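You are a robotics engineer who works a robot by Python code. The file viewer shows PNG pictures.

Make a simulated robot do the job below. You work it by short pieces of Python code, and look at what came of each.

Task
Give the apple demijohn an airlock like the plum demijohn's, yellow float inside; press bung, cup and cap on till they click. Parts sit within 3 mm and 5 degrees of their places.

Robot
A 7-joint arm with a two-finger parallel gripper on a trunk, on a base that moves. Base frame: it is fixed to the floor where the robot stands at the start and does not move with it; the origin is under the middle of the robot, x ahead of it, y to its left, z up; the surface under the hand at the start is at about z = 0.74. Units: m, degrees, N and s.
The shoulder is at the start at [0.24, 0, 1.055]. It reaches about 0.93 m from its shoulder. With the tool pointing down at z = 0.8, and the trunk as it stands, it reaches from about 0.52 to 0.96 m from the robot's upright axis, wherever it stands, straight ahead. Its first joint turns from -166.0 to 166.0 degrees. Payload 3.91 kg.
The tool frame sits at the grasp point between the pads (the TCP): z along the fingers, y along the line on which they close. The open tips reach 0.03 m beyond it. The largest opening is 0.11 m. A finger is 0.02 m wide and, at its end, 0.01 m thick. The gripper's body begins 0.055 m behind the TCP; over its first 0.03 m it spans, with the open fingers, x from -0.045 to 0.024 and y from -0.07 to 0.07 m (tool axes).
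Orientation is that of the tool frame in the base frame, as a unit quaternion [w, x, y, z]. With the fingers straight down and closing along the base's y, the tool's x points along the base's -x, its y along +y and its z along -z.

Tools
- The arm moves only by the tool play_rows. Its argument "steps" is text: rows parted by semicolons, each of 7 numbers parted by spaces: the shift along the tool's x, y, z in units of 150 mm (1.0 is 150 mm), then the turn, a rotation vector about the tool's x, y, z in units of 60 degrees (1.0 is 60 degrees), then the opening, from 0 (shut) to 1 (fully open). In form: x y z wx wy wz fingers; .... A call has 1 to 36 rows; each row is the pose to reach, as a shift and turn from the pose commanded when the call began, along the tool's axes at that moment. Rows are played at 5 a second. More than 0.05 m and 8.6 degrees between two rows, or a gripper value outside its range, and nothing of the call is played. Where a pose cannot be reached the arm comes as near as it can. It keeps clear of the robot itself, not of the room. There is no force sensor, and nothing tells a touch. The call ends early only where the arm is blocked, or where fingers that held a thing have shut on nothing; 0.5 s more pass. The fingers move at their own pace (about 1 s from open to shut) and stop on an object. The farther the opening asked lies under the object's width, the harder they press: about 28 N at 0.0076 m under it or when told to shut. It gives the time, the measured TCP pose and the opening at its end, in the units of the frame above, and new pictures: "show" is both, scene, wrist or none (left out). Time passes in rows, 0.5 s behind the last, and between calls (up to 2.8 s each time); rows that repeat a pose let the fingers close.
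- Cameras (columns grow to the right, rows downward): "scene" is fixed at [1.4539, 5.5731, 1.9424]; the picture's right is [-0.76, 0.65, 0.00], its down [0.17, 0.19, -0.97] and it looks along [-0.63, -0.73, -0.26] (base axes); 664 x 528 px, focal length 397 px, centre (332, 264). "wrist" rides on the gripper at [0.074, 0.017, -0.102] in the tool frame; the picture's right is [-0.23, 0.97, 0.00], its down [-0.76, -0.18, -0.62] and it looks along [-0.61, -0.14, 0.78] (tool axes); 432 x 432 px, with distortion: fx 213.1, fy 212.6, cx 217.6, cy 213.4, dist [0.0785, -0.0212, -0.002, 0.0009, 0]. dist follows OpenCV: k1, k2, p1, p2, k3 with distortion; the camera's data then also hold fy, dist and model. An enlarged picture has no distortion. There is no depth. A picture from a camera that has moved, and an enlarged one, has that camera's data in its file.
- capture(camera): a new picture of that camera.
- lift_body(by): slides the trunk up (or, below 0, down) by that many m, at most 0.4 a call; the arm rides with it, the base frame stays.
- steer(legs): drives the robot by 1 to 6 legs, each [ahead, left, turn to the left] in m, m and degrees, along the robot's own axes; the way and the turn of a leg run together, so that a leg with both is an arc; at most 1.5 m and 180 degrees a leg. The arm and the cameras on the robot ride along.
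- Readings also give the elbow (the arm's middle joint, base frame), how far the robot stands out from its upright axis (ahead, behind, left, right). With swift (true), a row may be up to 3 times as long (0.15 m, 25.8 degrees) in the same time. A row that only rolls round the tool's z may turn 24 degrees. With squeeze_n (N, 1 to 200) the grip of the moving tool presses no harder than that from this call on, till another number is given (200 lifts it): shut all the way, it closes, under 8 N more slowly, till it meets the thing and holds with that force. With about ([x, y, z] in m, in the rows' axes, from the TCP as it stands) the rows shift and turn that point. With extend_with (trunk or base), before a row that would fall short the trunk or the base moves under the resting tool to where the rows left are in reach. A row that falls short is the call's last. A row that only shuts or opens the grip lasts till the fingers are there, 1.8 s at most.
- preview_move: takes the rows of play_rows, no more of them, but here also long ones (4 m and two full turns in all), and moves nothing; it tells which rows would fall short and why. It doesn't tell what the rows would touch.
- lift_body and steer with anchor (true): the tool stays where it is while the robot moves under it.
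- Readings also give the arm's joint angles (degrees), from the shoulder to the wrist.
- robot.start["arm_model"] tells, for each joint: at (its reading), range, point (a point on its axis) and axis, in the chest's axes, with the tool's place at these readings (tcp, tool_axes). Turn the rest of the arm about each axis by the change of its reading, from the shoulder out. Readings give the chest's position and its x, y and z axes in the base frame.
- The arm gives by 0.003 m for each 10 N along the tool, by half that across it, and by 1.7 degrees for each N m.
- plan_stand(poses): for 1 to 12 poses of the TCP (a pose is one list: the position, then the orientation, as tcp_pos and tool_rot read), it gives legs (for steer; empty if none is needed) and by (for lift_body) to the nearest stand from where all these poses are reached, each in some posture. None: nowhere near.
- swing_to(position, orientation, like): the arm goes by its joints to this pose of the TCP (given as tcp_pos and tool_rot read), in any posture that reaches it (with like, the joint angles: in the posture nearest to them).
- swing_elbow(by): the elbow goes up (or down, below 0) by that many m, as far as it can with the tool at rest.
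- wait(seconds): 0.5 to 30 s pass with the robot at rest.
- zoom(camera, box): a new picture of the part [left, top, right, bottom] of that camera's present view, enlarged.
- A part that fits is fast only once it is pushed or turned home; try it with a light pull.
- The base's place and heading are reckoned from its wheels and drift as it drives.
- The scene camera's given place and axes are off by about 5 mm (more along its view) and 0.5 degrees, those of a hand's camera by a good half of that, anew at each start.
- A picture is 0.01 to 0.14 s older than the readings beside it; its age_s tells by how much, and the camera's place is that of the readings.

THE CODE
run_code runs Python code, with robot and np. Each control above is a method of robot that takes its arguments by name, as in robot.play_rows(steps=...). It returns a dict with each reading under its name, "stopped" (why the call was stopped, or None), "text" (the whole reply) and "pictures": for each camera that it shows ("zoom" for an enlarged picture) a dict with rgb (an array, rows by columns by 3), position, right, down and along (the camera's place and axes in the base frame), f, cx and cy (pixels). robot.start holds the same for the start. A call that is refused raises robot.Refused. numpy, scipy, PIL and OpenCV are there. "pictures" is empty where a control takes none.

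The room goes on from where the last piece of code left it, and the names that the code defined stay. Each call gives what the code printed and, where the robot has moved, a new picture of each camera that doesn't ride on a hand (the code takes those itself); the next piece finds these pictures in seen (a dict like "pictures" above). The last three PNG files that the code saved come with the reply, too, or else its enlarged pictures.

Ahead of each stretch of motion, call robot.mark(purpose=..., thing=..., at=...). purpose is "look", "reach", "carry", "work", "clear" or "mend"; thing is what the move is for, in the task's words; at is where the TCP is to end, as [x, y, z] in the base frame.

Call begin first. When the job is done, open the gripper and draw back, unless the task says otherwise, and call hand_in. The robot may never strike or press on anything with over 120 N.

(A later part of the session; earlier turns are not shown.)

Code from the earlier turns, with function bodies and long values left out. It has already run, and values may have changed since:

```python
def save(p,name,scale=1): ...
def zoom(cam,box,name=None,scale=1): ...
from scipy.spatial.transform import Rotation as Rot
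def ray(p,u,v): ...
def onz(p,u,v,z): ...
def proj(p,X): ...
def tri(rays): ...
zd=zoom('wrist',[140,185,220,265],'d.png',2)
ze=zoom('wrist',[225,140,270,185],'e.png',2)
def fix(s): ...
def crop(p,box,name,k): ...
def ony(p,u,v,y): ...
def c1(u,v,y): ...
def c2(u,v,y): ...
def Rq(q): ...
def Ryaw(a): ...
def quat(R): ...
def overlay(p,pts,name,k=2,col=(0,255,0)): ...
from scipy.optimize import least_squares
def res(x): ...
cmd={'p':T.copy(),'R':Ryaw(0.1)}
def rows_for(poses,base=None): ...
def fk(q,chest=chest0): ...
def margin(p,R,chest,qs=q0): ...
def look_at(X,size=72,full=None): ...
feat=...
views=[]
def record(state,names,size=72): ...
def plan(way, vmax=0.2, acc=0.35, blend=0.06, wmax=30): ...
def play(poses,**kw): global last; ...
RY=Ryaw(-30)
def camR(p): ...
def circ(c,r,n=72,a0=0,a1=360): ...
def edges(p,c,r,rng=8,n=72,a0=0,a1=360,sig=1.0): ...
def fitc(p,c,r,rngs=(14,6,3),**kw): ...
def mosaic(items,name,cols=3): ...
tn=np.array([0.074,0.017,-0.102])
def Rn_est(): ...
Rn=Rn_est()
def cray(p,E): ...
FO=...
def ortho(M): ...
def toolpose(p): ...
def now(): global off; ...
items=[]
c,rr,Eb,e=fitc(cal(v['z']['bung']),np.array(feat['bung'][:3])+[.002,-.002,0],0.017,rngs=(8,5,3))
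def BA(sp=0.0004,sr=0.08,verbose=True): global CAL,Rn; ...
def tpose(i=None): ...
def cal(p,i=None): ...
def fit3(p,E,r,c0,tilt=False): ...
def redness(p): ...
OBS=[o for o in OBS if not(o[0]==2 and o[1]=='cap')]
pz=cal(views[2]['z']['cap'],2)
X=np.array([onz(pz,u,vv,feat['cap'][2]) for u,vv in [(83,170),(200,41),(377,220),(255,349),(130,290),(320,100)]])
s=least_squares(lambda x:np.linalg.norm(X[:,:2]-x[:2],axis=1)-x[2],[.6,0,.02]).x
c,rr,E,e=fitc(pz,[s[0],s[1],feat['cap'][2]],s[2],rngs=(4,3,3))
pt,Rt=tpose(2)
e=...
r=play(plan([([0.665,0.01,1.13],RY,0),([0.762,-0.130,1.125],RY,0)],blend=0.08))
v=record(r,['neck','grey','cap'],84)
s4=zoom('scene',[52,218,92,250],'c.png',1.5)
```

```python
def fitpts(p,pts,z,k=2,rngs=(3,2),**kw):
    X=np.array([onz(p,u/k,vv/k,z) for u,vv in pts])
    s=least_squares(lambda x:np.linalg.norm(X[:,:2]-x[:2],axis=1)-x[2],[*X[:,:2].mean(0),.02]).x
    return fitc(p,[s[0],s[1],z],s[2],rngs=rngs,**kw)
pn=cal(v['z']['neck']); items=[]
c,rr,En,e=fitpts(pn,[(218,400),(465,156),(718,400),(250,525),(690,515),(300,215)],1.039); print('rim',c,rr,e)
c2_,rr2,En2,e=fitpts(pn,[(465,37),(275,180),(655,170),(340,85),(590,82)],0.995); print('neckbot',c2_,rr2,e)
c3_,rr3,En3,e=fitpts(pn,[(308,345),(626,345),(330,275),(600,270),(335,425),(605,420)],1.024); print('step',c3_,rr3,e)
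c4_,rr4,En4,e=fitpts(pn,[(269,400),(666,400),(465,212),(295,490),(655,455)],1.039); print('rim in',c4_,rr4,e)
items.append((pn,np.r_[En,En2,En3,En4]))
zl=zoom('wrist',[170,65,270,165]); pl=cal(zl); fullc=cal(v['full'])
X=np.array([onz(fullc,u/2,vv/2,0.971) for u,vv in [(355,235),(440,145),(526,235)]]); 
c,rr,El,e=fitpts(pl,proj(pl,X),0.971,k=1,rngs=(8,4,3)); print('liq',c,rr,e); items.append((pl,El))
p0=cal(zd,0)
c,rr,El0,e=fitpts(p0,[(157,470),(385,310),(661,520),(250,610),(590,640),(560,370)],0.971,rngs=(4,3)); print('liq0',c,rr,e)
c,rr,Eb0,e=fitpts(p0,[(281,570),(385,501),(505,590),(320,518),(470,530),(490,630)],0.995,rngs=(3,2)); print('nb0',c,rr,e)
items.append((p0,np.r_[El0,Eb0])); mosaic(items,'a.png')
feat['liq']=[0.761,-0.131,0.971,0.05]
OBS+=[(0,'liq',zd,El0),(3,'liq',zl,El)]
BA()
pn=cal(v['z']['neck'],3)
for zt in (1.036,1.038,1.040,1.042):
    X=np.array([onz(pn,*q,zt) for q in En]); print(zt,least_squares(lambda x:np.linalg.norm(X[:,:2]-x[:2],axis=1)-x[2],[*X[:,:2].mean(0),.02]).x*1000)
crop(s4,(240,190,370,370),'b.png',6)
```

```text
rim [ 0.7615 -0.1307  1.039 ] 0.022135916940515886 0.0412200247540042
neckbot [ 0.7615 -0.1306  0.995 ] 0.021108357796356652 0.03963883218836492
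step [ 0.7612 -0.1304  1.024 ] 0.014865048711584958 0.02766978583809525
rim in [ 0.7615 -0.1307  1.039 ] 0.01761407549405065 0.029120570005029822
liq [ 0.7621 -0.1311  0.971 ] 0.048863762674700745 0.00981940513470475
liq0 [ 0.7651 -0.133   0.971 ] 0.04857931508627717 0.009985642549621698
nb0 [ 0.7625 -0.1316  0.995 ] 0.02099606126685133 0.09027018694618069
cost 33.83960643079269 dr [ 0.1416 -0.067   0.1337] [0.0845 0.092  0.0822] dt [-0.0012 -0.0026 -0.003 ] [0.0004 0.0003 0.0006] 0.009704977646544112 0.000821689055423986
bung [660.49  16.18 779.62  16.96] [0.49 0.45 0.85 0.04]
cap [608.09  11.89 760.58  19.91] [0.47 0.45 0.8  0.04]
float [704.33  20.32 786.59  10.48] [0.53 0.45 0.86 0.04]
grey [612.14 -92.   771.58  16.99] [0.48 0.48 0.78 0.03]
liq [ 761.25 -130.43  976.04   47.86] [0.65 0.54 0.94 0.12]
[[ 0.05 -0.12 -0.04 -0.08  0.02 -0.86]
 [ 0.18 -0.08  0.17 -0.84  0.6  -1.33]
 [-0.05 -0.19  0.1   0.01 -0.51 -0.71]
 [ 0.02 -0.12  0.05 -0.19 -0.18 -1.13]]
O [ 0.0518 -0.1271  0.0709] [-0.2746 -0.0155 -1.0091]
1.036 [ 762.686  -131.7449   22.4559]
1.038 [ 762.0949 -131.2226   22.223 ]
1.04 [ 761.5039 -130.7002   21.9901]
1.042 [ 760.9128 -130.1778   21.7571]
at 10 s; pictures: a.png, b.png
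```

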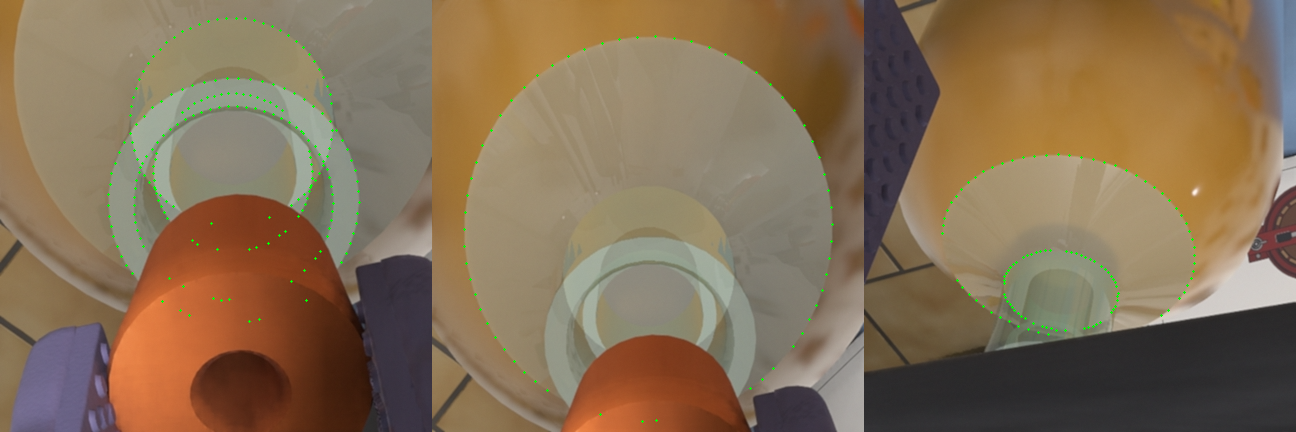

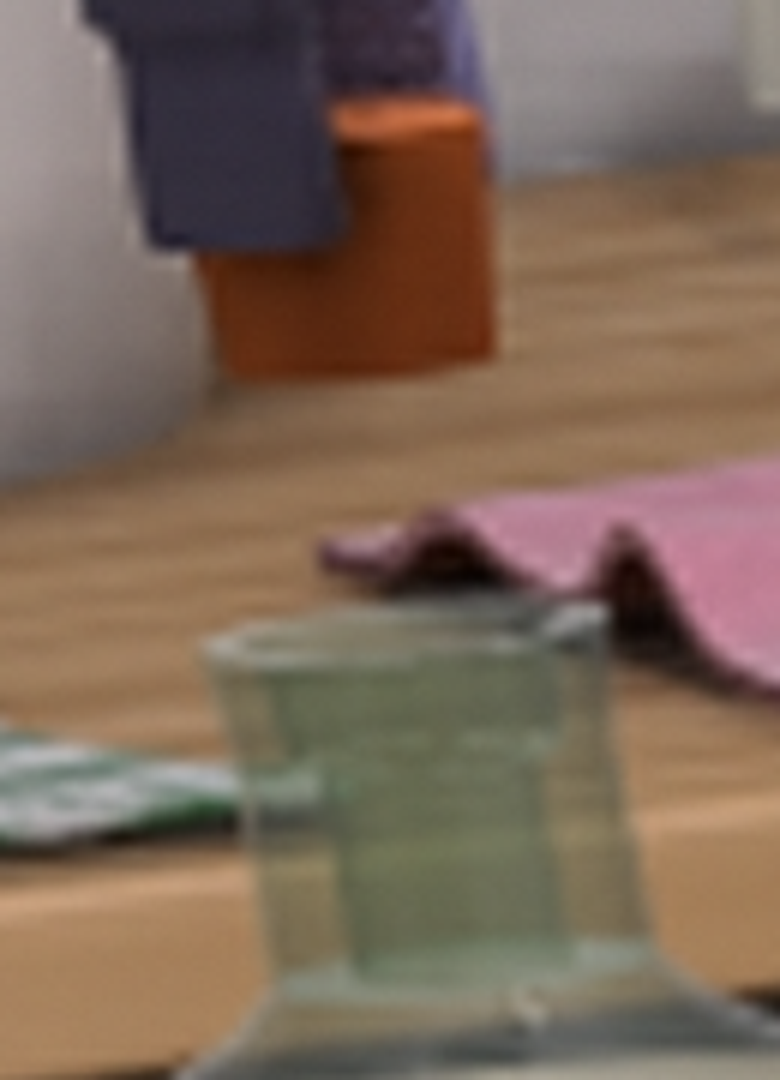

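```python
NECK=np.array([0.7614,-0.1306,1.040]); feat['neck']=[*NECK,0.022]
pt,Rt=tpose(3)
zb_=cal(look_at(pt+Rt@[0.001,0,0.018],84),3)
c,rr,E,e=fitc(zb_,pt+Rt@[0.0012,0,0.0183],0.017,rngs=(6,4,3))
for tl in (True,False):
    x,e=fit3(zb_,E,0.01697,c,tl); hb=Rt.T@(x[:3]-pt); print(x,e,'in tool',hb)
assert np.linalg.norm(hb-[0.0012,0,0.0183])<0.001
seat=NECK+[0,0,0.014]-Rt@hb-CAL['V'][3,3:]; print(seat)
robot.mark(purpose='work',thing='bung',at=list(seat))
ps=plan([(seat+[0,0,0.022],RY,0)],vmax=0.08,acc=0.3)[:-1]+[(seat+[0,0,d],RY,0) for d in (0.018,0.012,0.007,0.003,0,-0.003,-0.006,-0.009)]
r=play(ps)
def shot(X,name='a.png',size=84):
    p=look_at(X,size); 
    if name: save(p,name,2)
    return p
def side(name='b.png',box=(230,130,390,370)):
    s=zoom('scene',[52,218,92,250]); crop(s,box,name,5); return s
zp=shot(NECK+[0,0,0.005]); sp1=side()
print(toolpose(zp)[0]-cmd['p'])
```

```text
[ 0.7608 -0.1296  1.1057 -0.0001 -0.0104] 0.04050321052693191 in tool [ 0.0012 -0.      0.0181]
[ 0.7609 -0.1296  1.1055] 0.05612002974773969 in tool [ 0.0011 -0.      0.0184]
[ 0.7625 -0.131   1.0735]
rows 11 stopped None t 12.7 tcp [0.7618, -0.1303, 1.073] meas-cmd mm [-0.7  0.7  8.5] rot err [-0.15 -0.55  0.09] w 0.0328 q [-33.0, 103.2, 83.2, 91.4, 76.9, 95.9, 150.1] elbow [0.553, 0.1592, 1.231] chest [0.1395, 0.0003, 1.1434]
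[-0.     -0.0009  0.009 ]
at 13 s; pictures: scene, a.png, b.png
```

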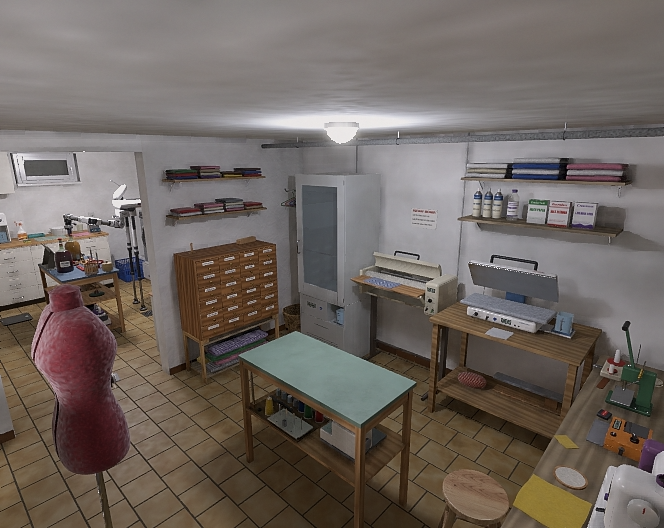

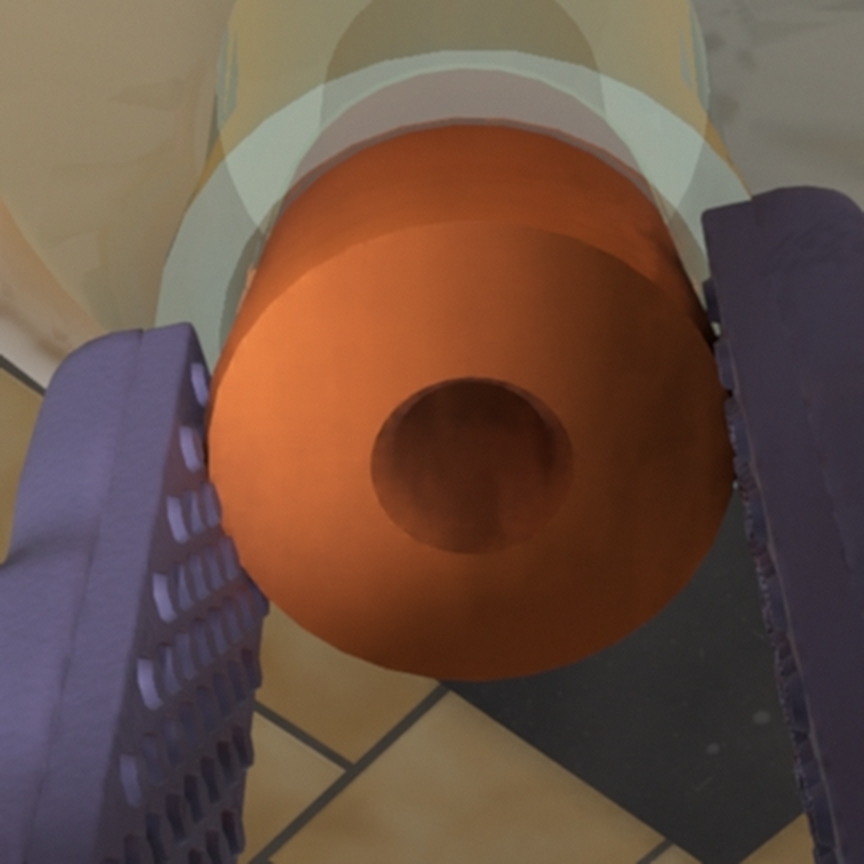

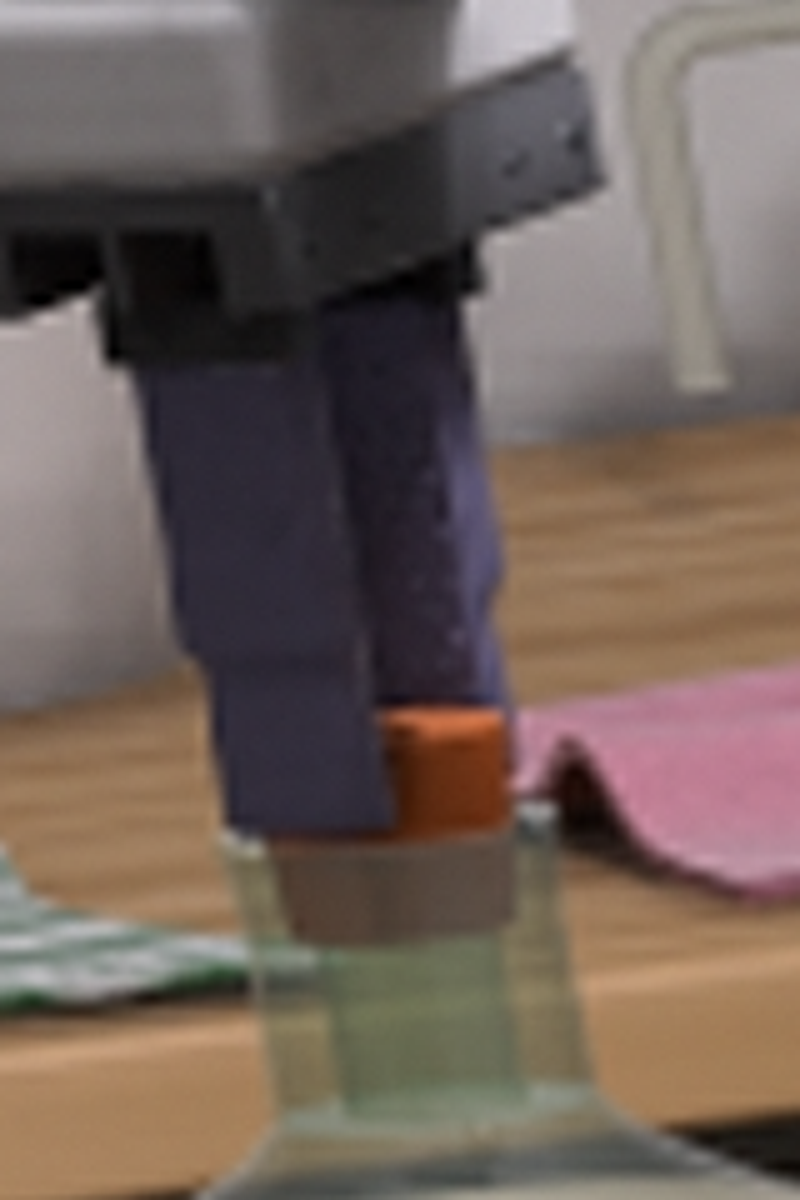

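```python
def bung_vs_rim(zp,name='a.png'):
    p=cal(zp); pt,Rt=tpose()
    c,rr,E,e=fitc(p,pt+Rt@hb,0.017,rngs=(6,4,3)); xb,e1=fit3(p,E,0.01697,c)
    best=None
    for dz in np.arange(0.012,0.022,0.002):
        try:
            c,rr,E2,e=fitc(p,xb-[0,0,dz],0.022,rngs=(5,3,3),a0=80,a1=220); xr,e2=fit3(p,E2,0.022,c)
            if best is None or e2<best[1]: best=(xr,e2,E2)
        except Exception as ex: pass
    xr,e2,E2=best
    print('bung in tool',Rt.T@(xb-pt)*1000,e1,'rim in tool',Rt.T@(xr-pt)*1000,e2,'bung-rim',(xb-xr)*1000); mosaic([(p,np.r_[E,E2])],name,1)
bung_vs_rim(zp)
robot.mark(purpose='work',thing='bung',at=list(seat+[0,0,0.003]))
r=play([(seat+[0,0,d],RY,0) for d in (-0.004,0.0005,0.0032)])
zp2=shot(NECK+[0,0,0.005],None); bung_vs_rim(zp2,'b.png'); print(toolpose(zp2)[0]-cmd['p']); sp2=side('c.png')
```

```text
bung in tool [ 1.2126  0.0466 18.0013] 0.04553719332701721 rim in tool [ 0.9062  0.0852 33.0561] 0.03446307525163665 bung-rim [-0.3182  0.1057 15.0542]
rows 3 stopped None t 13.5 tcp [0.7619, -0.1303, 1.073] meas-cmd mm [-0.6  0.7 -3.7] rot err [-0.23 -0.41  0.09] w 0.0328 q [-33.1, 103.3, 83.1, 91.5, 76.6, 96.1, 150.0] elbow [0.5509, 0.1613, 1.2301] chest [0.1405, 0.0003, 1.1429]
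bung in tool [ 1.2447  0.0497 17.9435] 0.049913277513299645 rim in tool [ 0.9228  0.0487 33.1014] 0.03266830292566257 bung-rim [-0.3121  0.1477 15.1574]
[ 0.     -0.002  -0.0033]
at 14 s; pictures: scene, a.png, b.png, c.png
```

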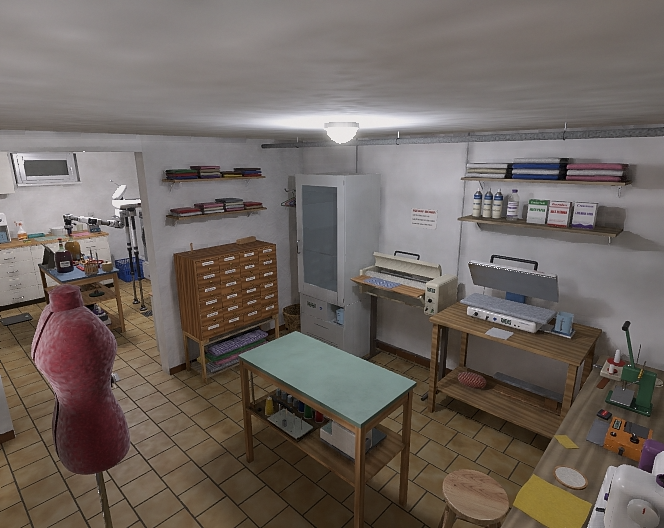

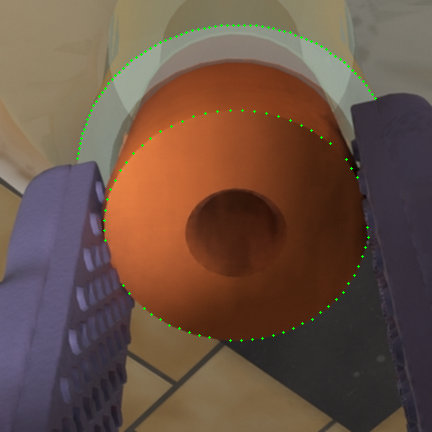

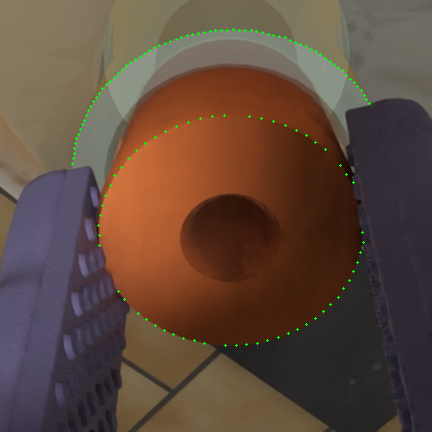

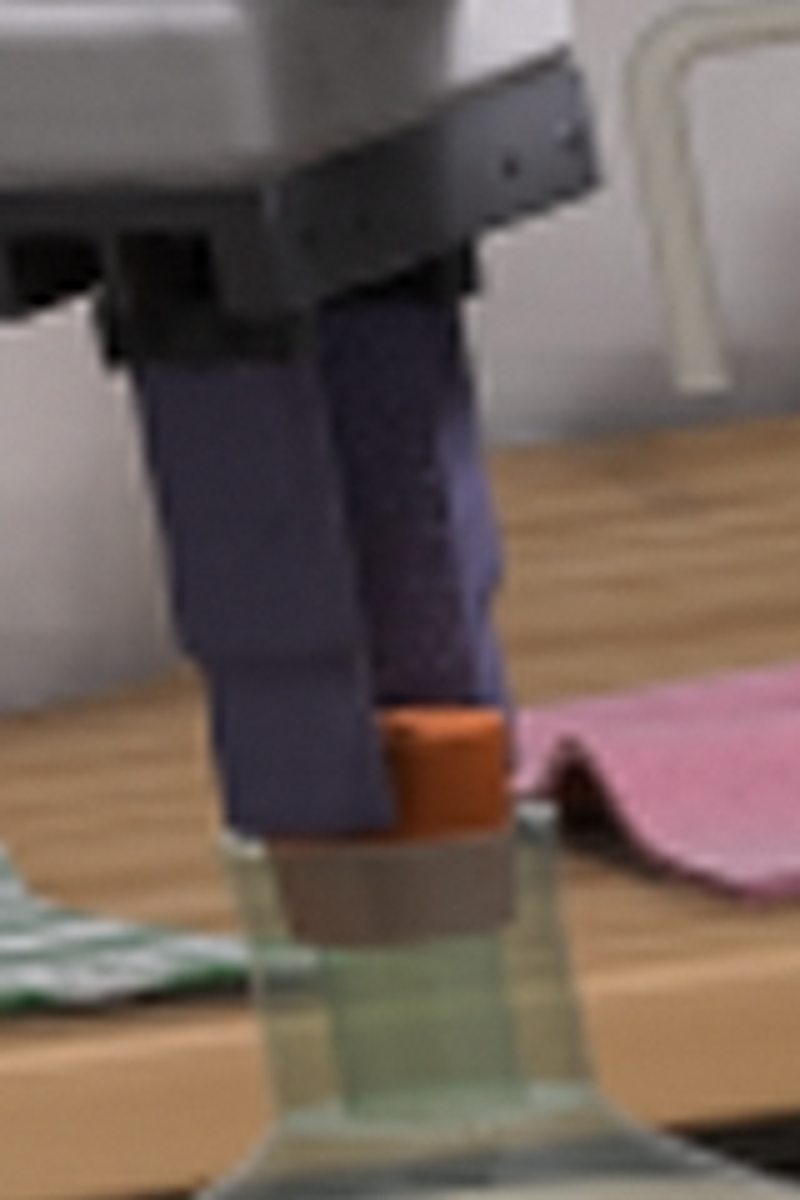

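```python
BUNG=NECK+[-0.0002,0.0001,0.0151]
robot.mark(purpose='clear',thing='bung',at=list(seat+[0,0,0.001]))
r=play([(seat+[0,0,0.001],RY,0.0),(seat+[0,0,0.001],RY,0.052)])
robot.mark(purpose='reach',thing='cup',at=[0.742,0.042,0.841])
r=play(plan([(seat+[0,0,0.045],RY,0.052),([0.742,0.043,1.11],RY,0.054),([0.742,0.0425,0.895],RY,0.054)],blend=[0.022,0.08]))
feat['cup']=[0.742,0.0422,0.836,0.0165]
v=record(r,['cup','float','cap'],80); save(v['full'],'a.png',2); save(v['z']['cup'],'b.png',2)
s5=zoom('scene',[54,238,68,249]); crop(s5,(260,100,550,350),'c.png',4)
```

```text
rows 2 stopped None t 14.4 tcp [0.7616, -0.1298, 1.073] meas-cmd mm [-0.9  1.2 -1.5] rot err [ 0.11 -0.03  0.2 ] w 0.0519 q [-32.9, 103.3, 83.3, 91.1, 76.5, 96.4, 150.2] elbow [0.5513, 0.16, 1.2302] chest [0.1401, 0.0005, 1.1434]
rows 13 stopped None t 17.4 tcp [0.7422, 0.0421, 0.8918] meas-cmd mm [ 0.2 -0.4 -3.2] rot err [ 0.11 -0.03 -0.02] w 0.0548 q [-56.1, 88.1, 95.2, 102.5, 93.0, 85.4, 163.3] elbow [0.4682, 0.2812, 1.1288] chest [0.1402, 0.0005, 1.1433]
at 17 s; pictures: scene, a.png, b.png, c.png
```

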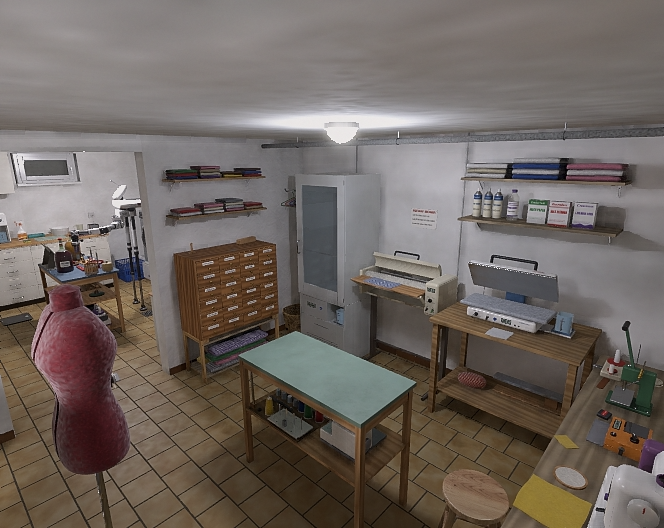

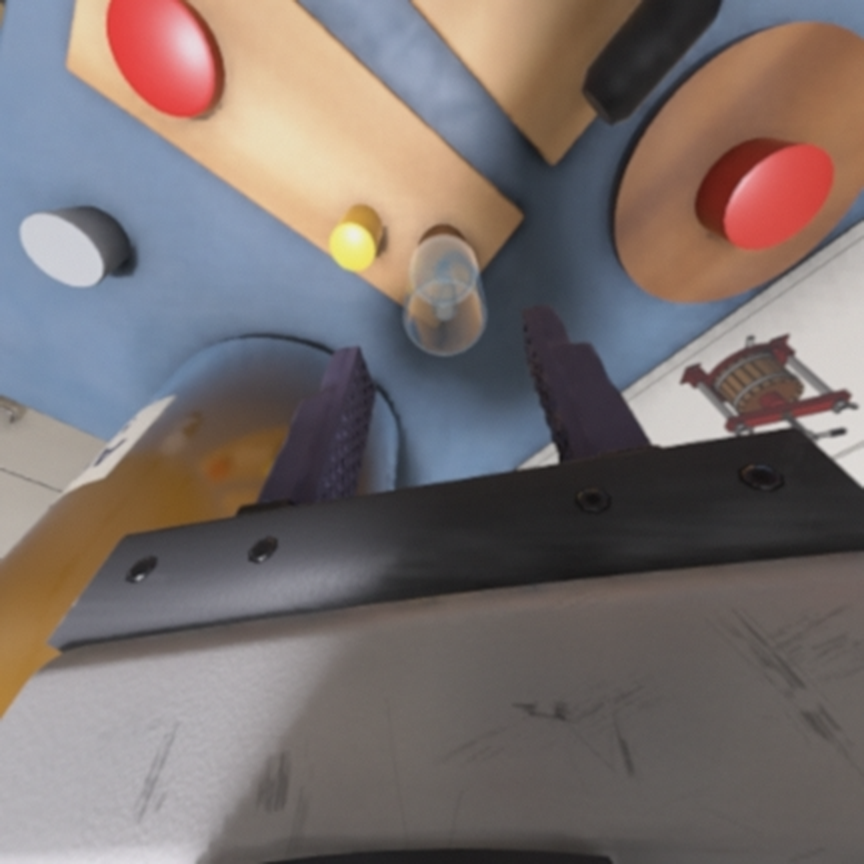

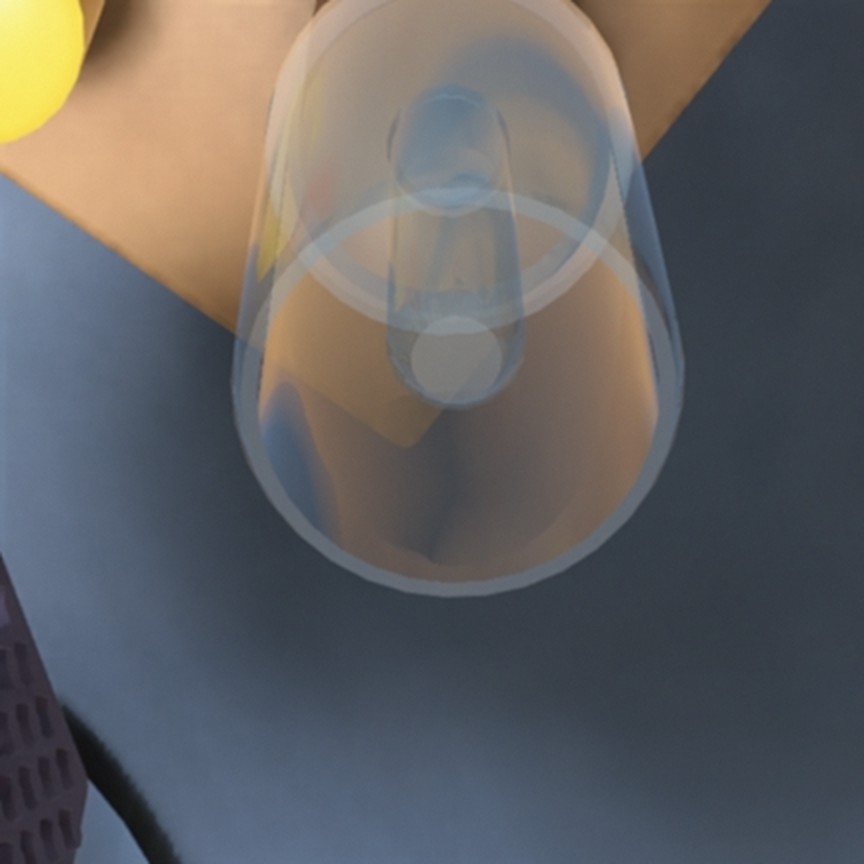

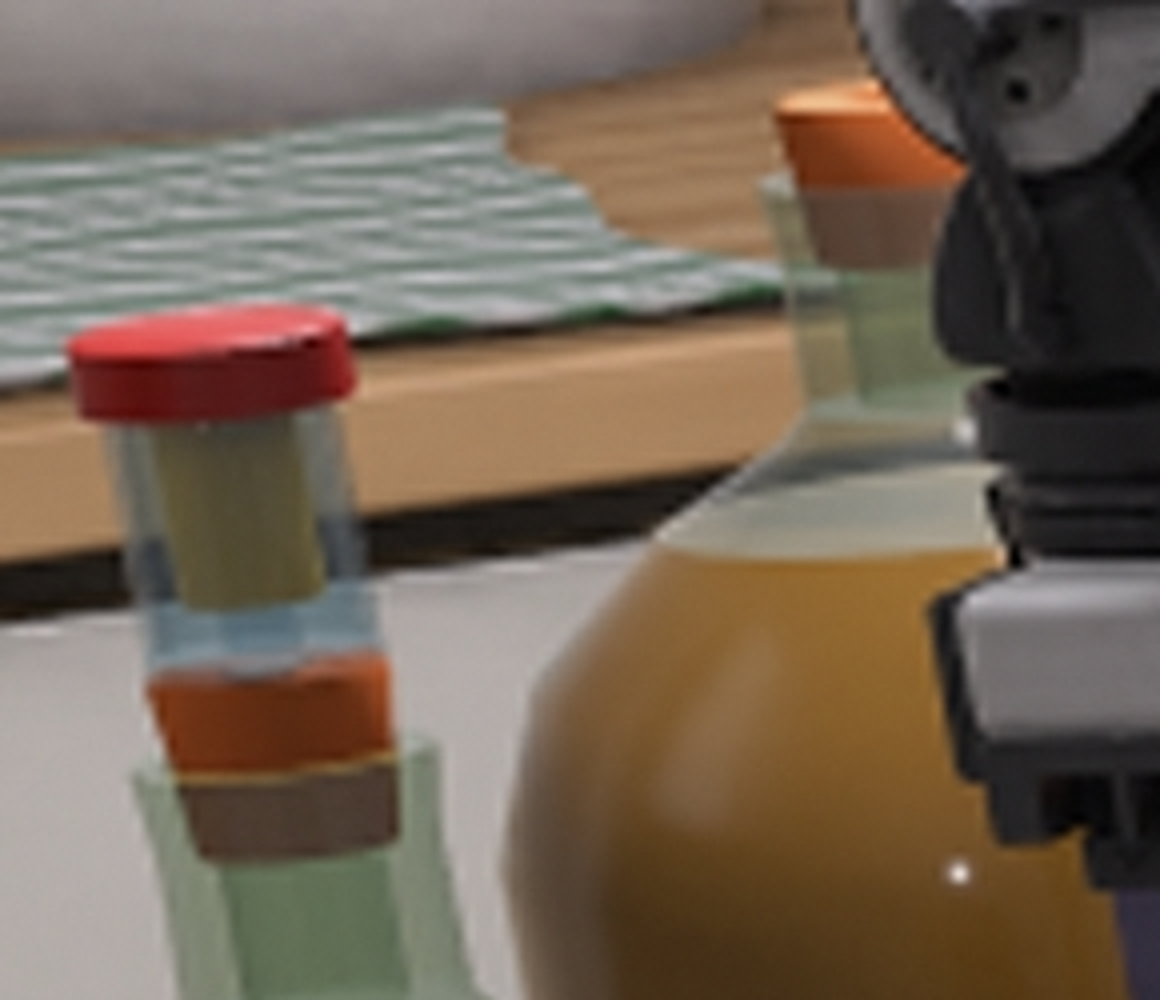

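```python
i=len(views)-1; items=[]
v['z']['grey']=look_at(feat['grey'][:3],80)
for n in ('float','grey'):
    c,rr,E,e=fitc(cal(v['z'][n]),feat[n][:3],feat[n][3],rngs=(12,6,3)); print(n,c,rr,len(E),e,feat[n]); OBS.append((i,n,v['z'][n],E)); items.append((v['z'][n],E))
pc=cal(v['z']['cup'])
c,rr,Ec,e=fitpts(pc,[(232,385),(684,380),(457,597),(457,186),(300,540),(620,535)],0.836,rngs=(2.5,2)); print('cup',c,rr,e)
c,rr,Ei,e=fitpts(pc,[(250,385),(666,380),(457,581),(457,204)],0.836,rngs=(2.5,2)); print('cup in',c,rr,e)
c,rr,Et,e=fitpts(pc,[(411,358),(502,358),(457,316),(457,402)],0.826,rngs=(2.5,2)); print('tube top',c,rr,e)
items.append((pc,np.r_[Ec,Ei,Et]))
p0=cal(ze,0)
c,rr,Ec0,e=fitpts(p0,[(393,660),(667,635),(525,759),(535,534)],0.836,rngs=(2.5,2)); print('cup0',c,rr,e); items.append((p0,Ec0))
mosaic(items,'a.png',4)
BA()
pc=cal(v['z']['cup'],i)
for zt in (0.832,0.834,0.836,0.838):
    X=np.array([onz(pc,*q,zt) for q in Ec]); X0=np.array([onz(cal(ze,0),*q,zt) for q in Ec0])
    print(zt,[least_squares(lambda x:np.linalg.norm(X[:,:2]-x[:2],axis=1)-x[2],[*X[:,:2].mean(0),.02]).x*1000 for X in (X,X0)])
zc2=shot([0.742,0.042,0.80],'b.png',72)
```

```text
float [0.7035 0.0204 0.7866] 0.010548195680214482 70 0.03567497928097345 [np.float64(0.7043293020893254), np.float64(0.02032361812862859), np.float64(0.7865942791336066), np.float64(0.010481751927923921)]
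grey [ 0.6107 -0.0926  0.7716] 0.0170967388809405 72 0.01010540589587057 [np.float64(0.6121424820762752), np.float64(-0.09199595926103171), np.float64(0.771583242769256), np.float64(0.016986157162081586)]
cup [0.7421 0.0432 0.836 ] 0.016789883138154826 0.08551942499625091
cup in [0.7425 0.0429 0.836 ] 0.015093161392800414 0.0176562034963669
tube top [0.7432 0.0423 0.826 ] 0.0036509517881741253 0.059185602764650916
cup0 [0.7418 0.0423 0.836 ] 0.01644893807048746 0.12449751889914706
cost 43.5060235937837 dr [ 0.1028 -0.0784  0.0923] [0.0782 0.0852 0.0789] dt [-0.0011 -0.0027 -0.0031] [0.0004 0.0003 0.0006] 0.009713831801343647 0.0008387117643827869
bung [660.29  16.08 779.73  16.95] [0.45 0.41 0.81 0.04]
cap [607.94  11.78 760.69  19.89] [0.44 0.42 0.77 0.04]
float [704.12  20.25 786.67  10.49] [0.45 0.41 0.78 0.03]
grey [612.03 -92.03 771.69  16.97] [0.45 0.45 0.74 0.03]
liq [ 761.36 -130.6   975.64   47.88] [0.63 0.51 0.92 0.12]
[[ 0.03 -0.09 -0.04 -0.12 -0.22 -1.15]
 [ 0.16 -0.04  0.16 -0.96  0.47 -1.43]
 [-0.07 -0.16  0.09 -0.1  -0.65 -0.76]
 [ 0.02 -0.1   0.05 -0.15 -0.37 -1.46]
 [ 0.1  -0.17  0.06  0.33 -0.67 -2.03]]
O [ 0.0507 -0.1127  0.0633] [-0.1986 -0.2889 -1.3644]
0.832 [array([743.8168,  41.7376,  17.1061]), array([743.7461,  42.419 ,  16.6061])]
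0.834 [array([743.1192,  42.3242,  16.9   ]), array([742.6216,  42.3141,  16.5344])]
0.836 [array([742.4217,  42.9108,  16.6938]), array([741.4972,  42.2091,  16.4628])]
0.838 [array([741.7241,  43.4974,  16.4876]), array([740.3728,  42.1042,  16.3911])]
at 17 s; pictures: a.png, b.png
```

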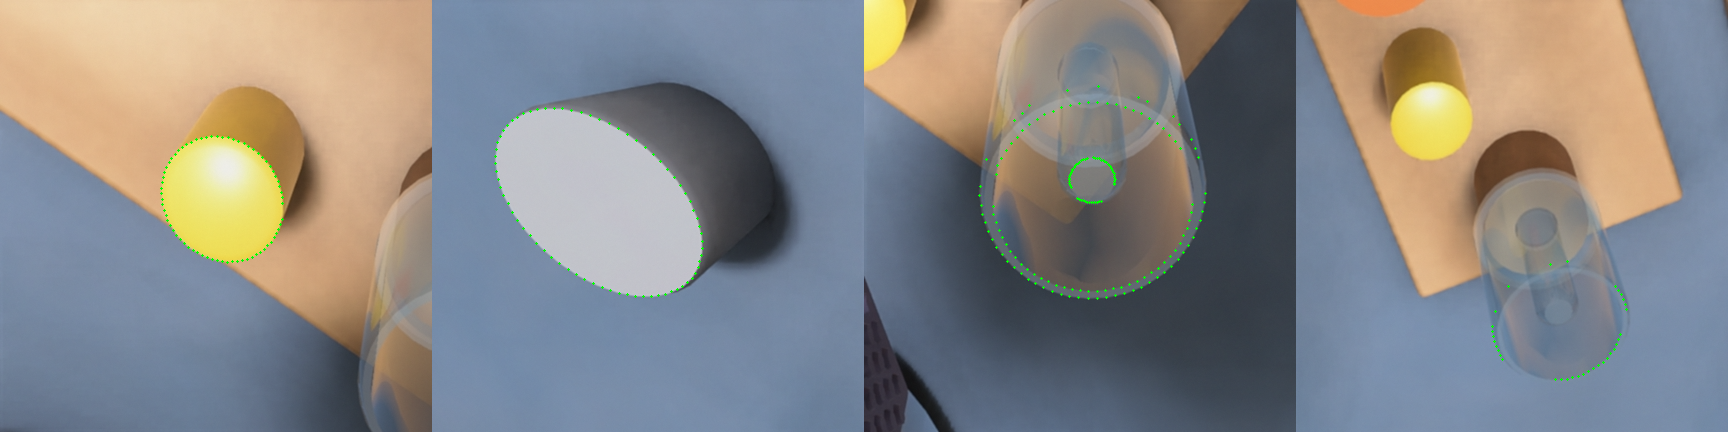

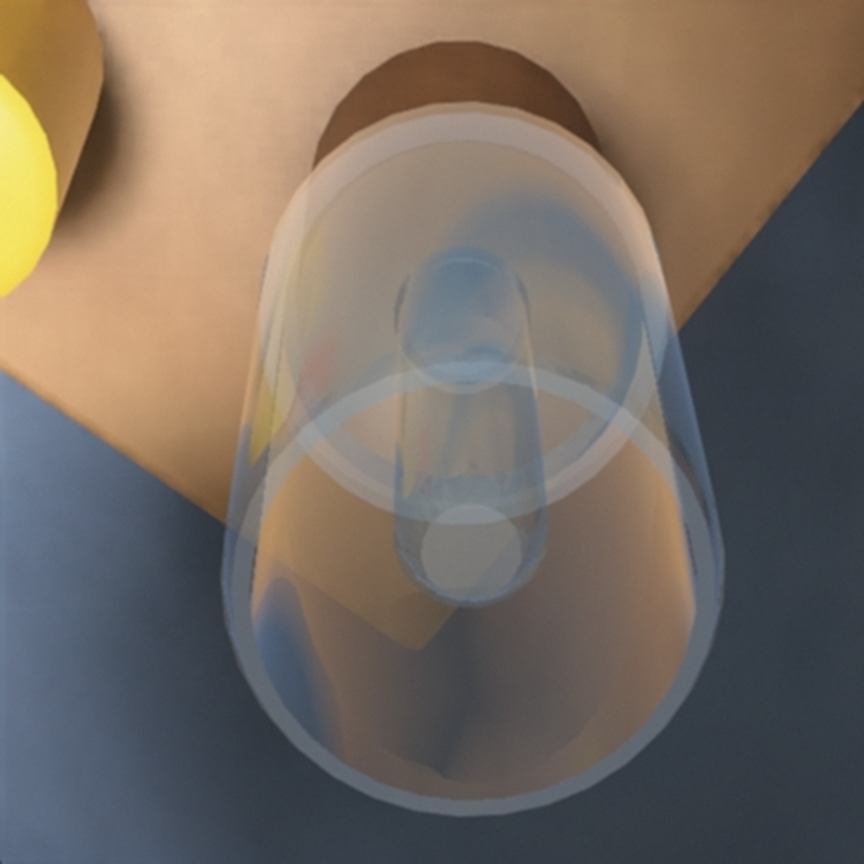

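```python
tg=np.array([0.7428,0.0426,0.842])-CAL['V'][i,3:]
robot.mark(purpose='reach',thing='cup',at=[0.7428,0.0426,0.842])
r=play(plan([(tg,RY,0.046)],vmax=0.1,acc=0.2)+[(tg,RY,0.0)])
zg=shot([0.7428,0.0426,0.815],'a.png',110); zg_=cal(zg); Pg=tpose()
assert r['stopped'] is None and 0.029<r['width']<0.035
robot.mark(purpose='carry',thing='cup',at=[0.7613,-0.1305,1.117])
top=np.array([0.7615,-0.1302,1.175])
ps=[(tg+[0,0,d],RY,0) for d in (0.003,0.011,0.023,0.04)]
keep=dict(cmd); cmd['p']=tg+[0,0,0.03]
ps+=plan([([tg[0],tg[1],1.178],RY,0),(top,RY,0)],blend=0.07)[1:]; cmd.update(keep)
r=play(ps)
feat['bung2']=[*BUNG,0.017]
v=record(r,['bung2'],72); save(v['z']['bung2'],'b.png',2)
sc=zoom('scene',[52,218,92,250]); crop(sc,(220,100,390,350),'c.png',5)
```

```text
rows 7 stopped None t 19.5 tcp [0.7417, 0.0432, 0.8432] meas-cmd mm [-0.8 -0.1 -0.8] rot err [ 0.14  0.08 -0.02] w 0.0324 q [-55.6, 84.9, 99.6, 101.1, 97.0, 81.7, 163.5] elbow [0.4713, 0.275, 1.1049] chest [0.1401, 0.0005, 1.1434]
rows 18 stopped None t 23.6 tcp [0.7597, -0.1294, 1.1732] meas-cmd mm [-1.8  0.8 -1.8] rot err [ 0.08 -0.14  0.09] w 0.0324 q [-31.1, 110.8, 77.5, 83.3, 70.2, 104.1, 152.9] elbow [0.5436, 0.1421, 1.2765] chest [0.1397, 0.0, 1.1432]
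at 24 s; pictures: scene, a.png, b.png, c.png
```

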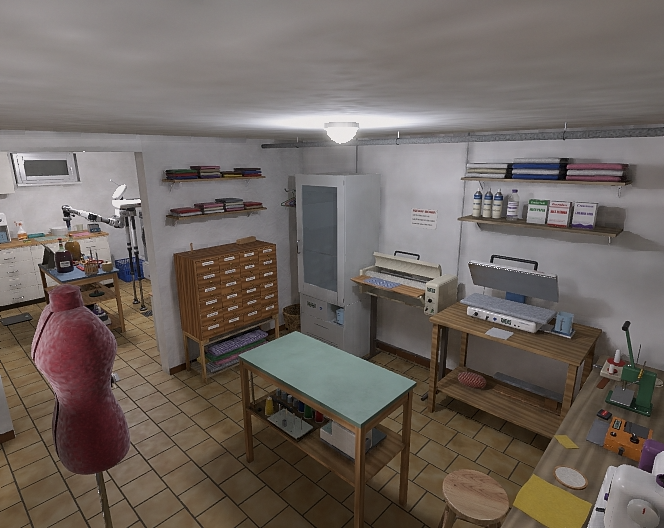

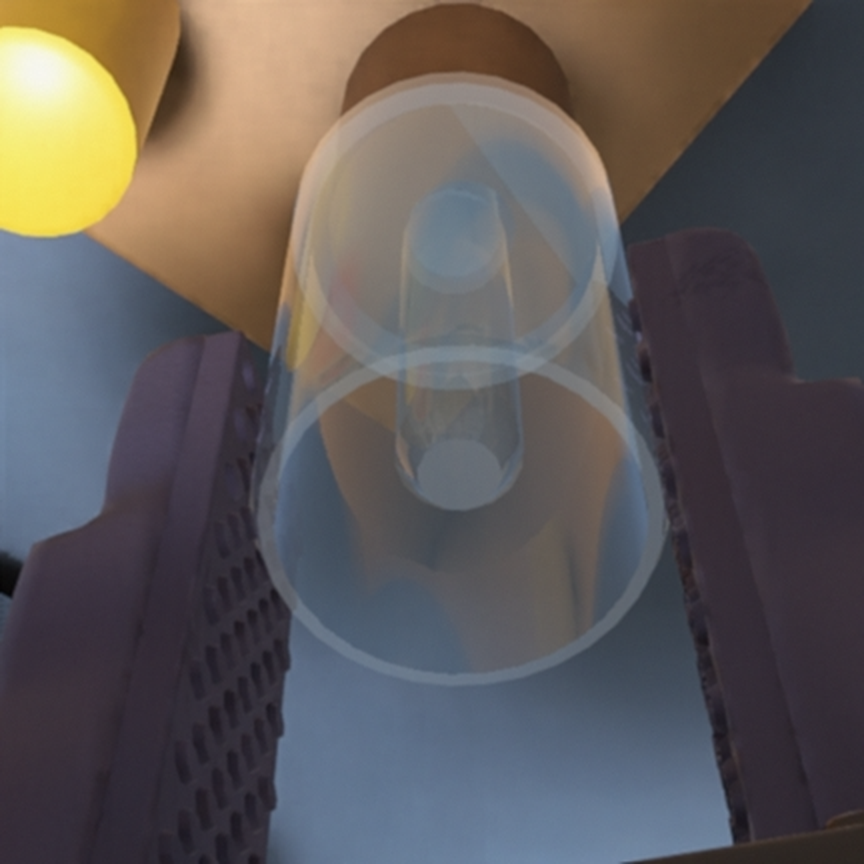

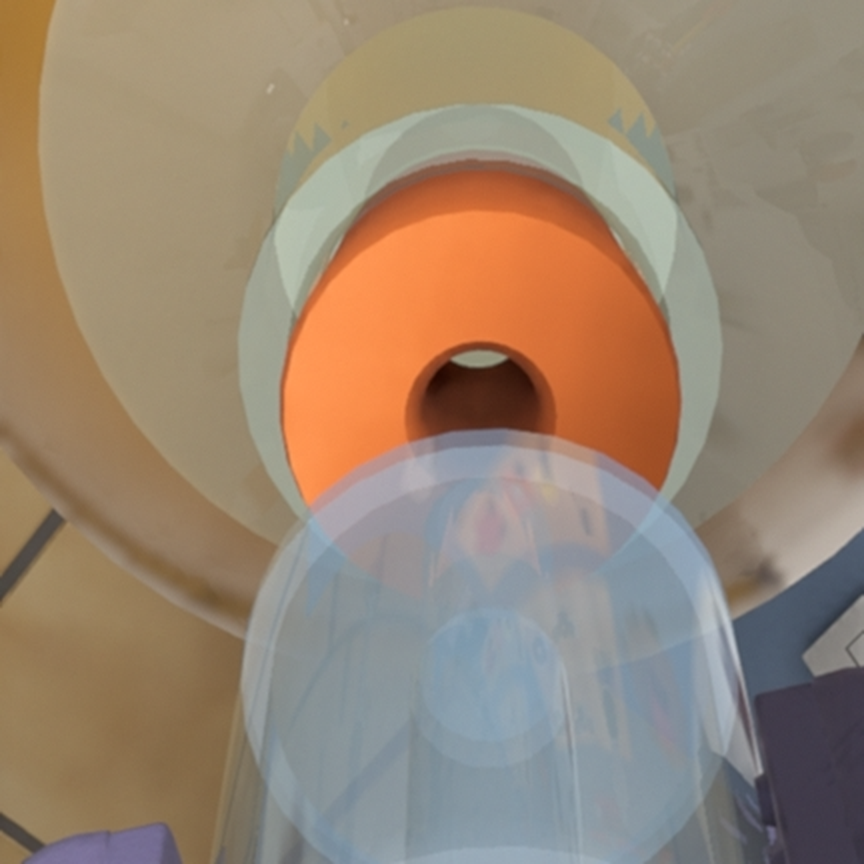

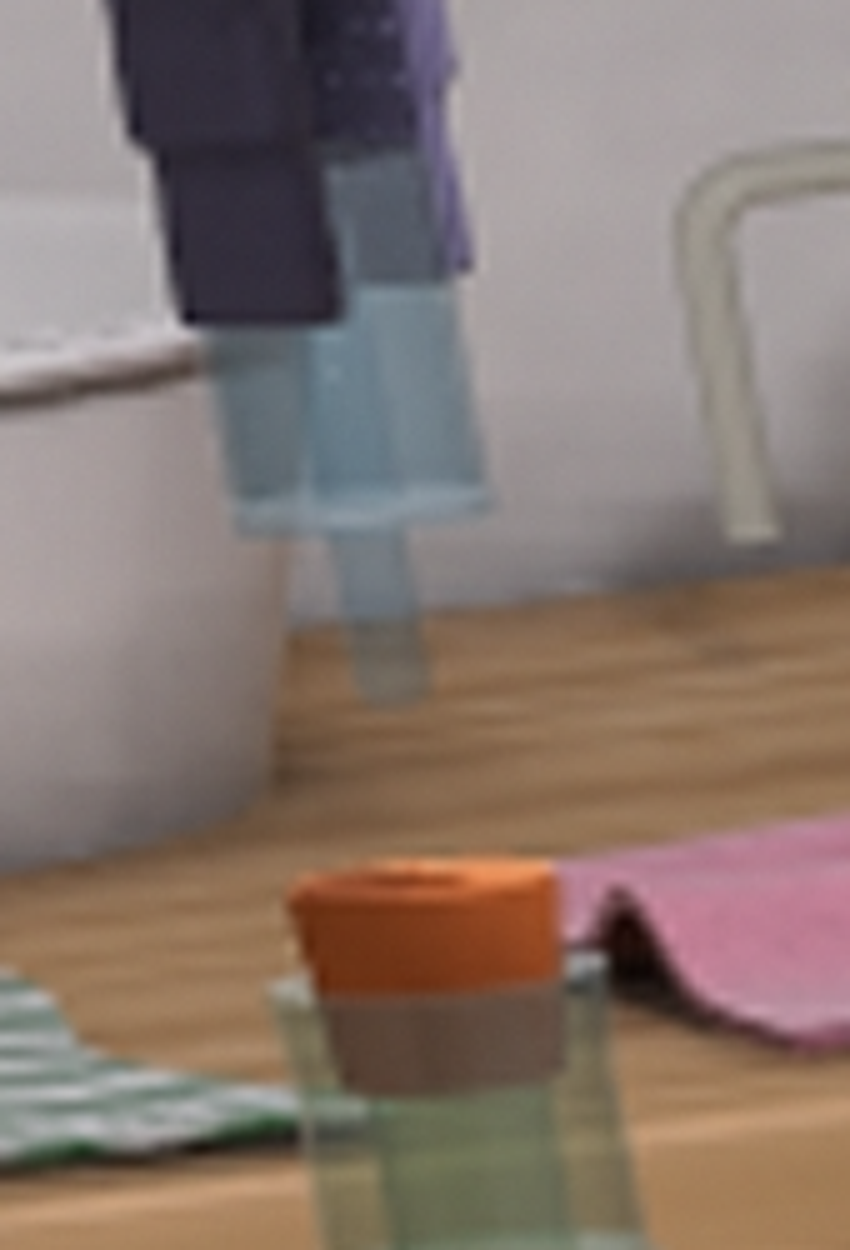

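```python
pt,Rt=tpose(); pb=cal(v['z']['bung2'])
c,rr,E,e=fitpts(pb,[(283,410),(679,400),(480,210),(310,505),(655,495)],1.055); xb,e=fit3(pb,E,0.01696,c); print('bung',xb*1000,e,Rt.T@(xb-pt)*1000)
c,rr,E2,e=fitpts(pb,[(238,350),(722,345),(478,103),(280,480),(690,465)],1.04); xr,e=fit3(pb,E2,0.022,c); print('rim',xr*1000,e)
c,rr,E3,e=fitpts(pb,[(405,415),(557,415),(480,341),(425,365)],xb[2],a0=60,a1=240); print('bore',c*1000,rr,e)
c,rr,E4,e=fitpts(pb,[(490,429),(310,510),(660,492),(250,620),(725,595),(400,445)],1.112,a0=75,a1=225); print(c,rr); xc,e=fit3(pb,E4,0.0165,c); print('cup base',xc*1000,e,Rt.T@(xc-pt)*1000)
ph=cal(shot(pt+Rt@[0,0,0.025],'b.png',110))
c,rr,E5,e=fitc(ph,pt+Rt@[0,0,0.0065],0.0165,rngs=(4,3,2)); print(c,rr,e)
mosaic([(pb,np.r_[E,E2,E3,E4]),(ph,E5)],'a.png',2)
```

```text
bung [ 762.563  -131.0387 1055.386 ] 0.04009255745580885 [ -1.2185  -0.0537 118.2514]
rim [ 763.0588 -131.3414 1039.4389] 0.05134588821120584
bore [ 762.5555 -131.055  1055.386 ] 0.006494037144316438 0.0011086972707594588
[ 0.7612 -0.1298  1.112 ] 0.01669826265215141
cup base [ 760.4995 -129.2745 1113.9272] 0.042651748902403086 [ 1.3762  0.5478 59.7077]
[ 0.7612 -0.1303  1.1671] 0.016045985897544777 0.03759797375029253
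at 24 s; pictures: b.png, a.png
```

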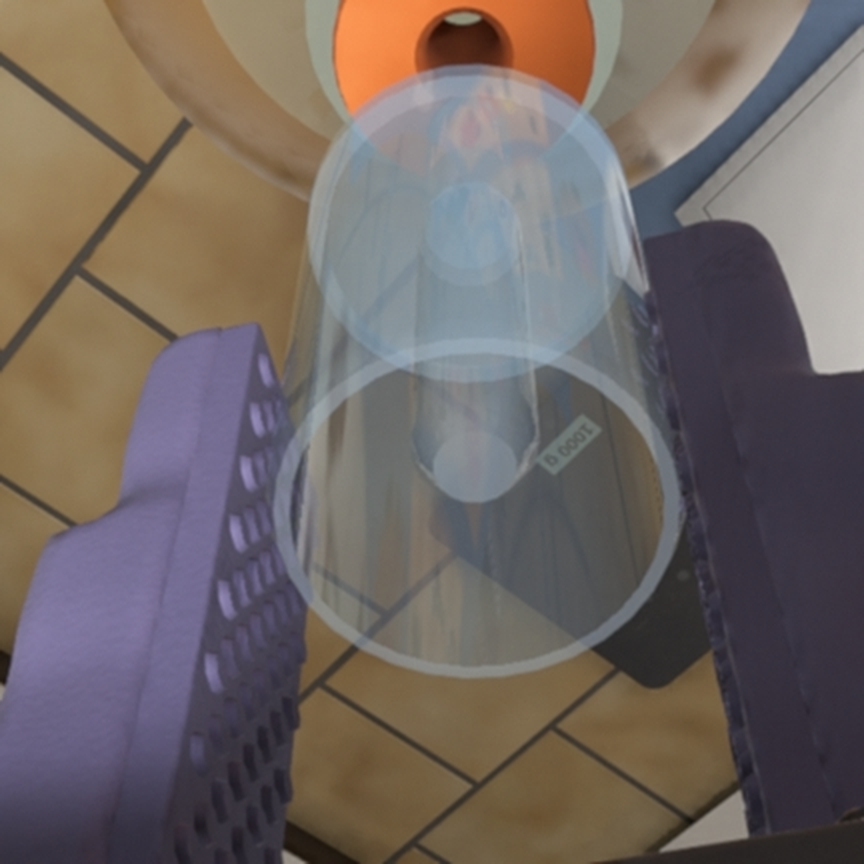

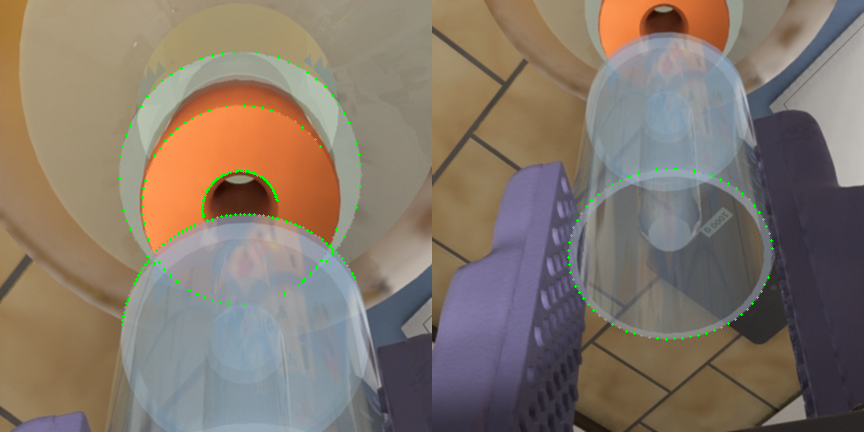

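```python
def c2d(p,E,z):
    X=np.array([onz(p,*q,z) for q in E]); return least_squares(lambda x:(np.linalg.norm(X[:,:2]-x[:2],axis=1)-x[2])*1000,[*X[:,:2].mean(0),.02],loss='soft_l1',f_scale=.1).x
p4=cal(zc2,4)
_,_,A1,_=fitpts(p4,[(222,580),(724,575),(472,815),(300,755),(650,750),(472,360)],0.836,rngs=(2,2))
_,_,A2,_=fitpts(p4,[(243,580),(703,575),(472,798),(472,379)],0.836,rngs=(2,2))
_,_,A3,_=fitpts(p4,[(465,101),(315,168),(600,150),(272,235),(652,228)],0.78,rngs=(2,2),a0=75,a1=225)
_,_,A4,_=fitpts(p4,[(458,40),(315,163),(598,143),(370,72),(550,72)],0.748,rngs=(2,2),a0=80,a1=220)
_,_,A5,_=fitpts(p4,[(421,552),(522,552),(471,505),(471,601)],0.828,rngs=(2,2))
for n,E_,zs in [('out',A1,(.835,.837)),('in',A2,(.835,.837)),('base',A3,(.778,.782)),('post foot',A4,(.748,.75)),('tube',A5,(.826,.830))]:
    print(n,[(z_,(c2d(p4,E_,z_)*1000).round(2)) for z_ in zs])
_,_,B1,_=fitpts(ph,[(273,510),(683,505),(477,338),(477,677),(330,625),(630,622)],1.167,rngs=(2,2))
_,_,B2,_=fitpts(ph,[(291,510),(665,505),(477,353),(477,662)],1.167,rngs=(2,2))
_,_,B3,_=fitpts(ph,[(470,64),(350,118),(583,112),(315,180),(625,175)],1.112,rngs=(2,2),a0=75,a1=225)
_,_,B4,_=fitpts(ph,[(470,382),(309,235),(635,230),(370,355),(575,350),(470,78)],1.115,rngs=(2,2))
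_,_,B5,_=fitpts(ph,[(432,468),(516,466),(474,432),(474,502)],1.159,rngs=(2,2))
print('tool',pt)
for n,E_,zs in [('out',B1,(1.165,1.167)),('in',B2,(1.165,1.167)),('base',B3,(1.109,1.112)),('floor',B4,(1.112,1.115)),('tube',B5,(1.157,1.16))]:
    print(n,[(z_,(c2d(ph,E_,z_)*1000).round(2)) for z_ in zs])
c,rr,G,e=fitpts(zg_,[(20,27),(137,150),(50,238),(100,62),(110,213)],feat['float'][2],rngs=(2,2),a0=-30,a1=160); xf,e=fit3(zg_,G,feat['float'][3],c); print('float from grasp view',xf,feat['float'],Pg[0])
mosaic([(p4,np.r_[A1,A2,A3,A4,A5]),(ph,np.r_[B1,B2,B3,B4,B5]),(zg_,G)],'a.png',3)
```

```text
out [(0.835, array([742.86,  42.54,  16.7 ])), (0.837, array([742.16,  43.13,  16.5 ]))]
in [(0.835, array([743.14,  42.31,  15.1 ])), (0.837, array([742.44,  42.9 ,  14.92]))]
base [(0.778, array([743.25,  42.41,  17.07])), (0.782, array([742.21,  43.28,  16.76]))]
post foot [(0.748, array([742.91,  42.73,  13.96])), (0.75, array([742.46,  43.11,  13.84]))]
tube [(0.826, array([743.51,  41.99,   3.59])), (0.83, array([742.17,  43.12,   3.5 ]))]
tool [ 0.7613 -0.1305  1.1736]
out [(1.165, array([ 762.31, -131.21,   16.35])), (1.167, array([ 761.3 , -130.35,   16.06]))]
in [(1.165, array([ 762.31, -131.23,   15.05])), (1.167, array([ 761.3 , -130.36,   14.78]))]
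base [(1.109, array([ 762.1 , -130.64,   16.92])), (1.112, array([ 761.09, -129.78,   16.63]))]
floor [(1.112, array([ 762.25, -130.82,   17.12])), (1.115, array([ 761.22, -129.94,   16.81]))]
tube [(1.157, array([ 762.28, -131.21,    3.54])), (1.16, array([ 760.87, -129.99,    3.46]))]
float from grasp view [0.7047 0.0212 0.7854] [np.float64(0.7041242784446154), np.float64(0.020249068415344608), np.float64(0.786666099476666), np.float64(0.010487098345787205)] [0.7423 0.043  0.8427]
at 24 s; pictures: a.png
```

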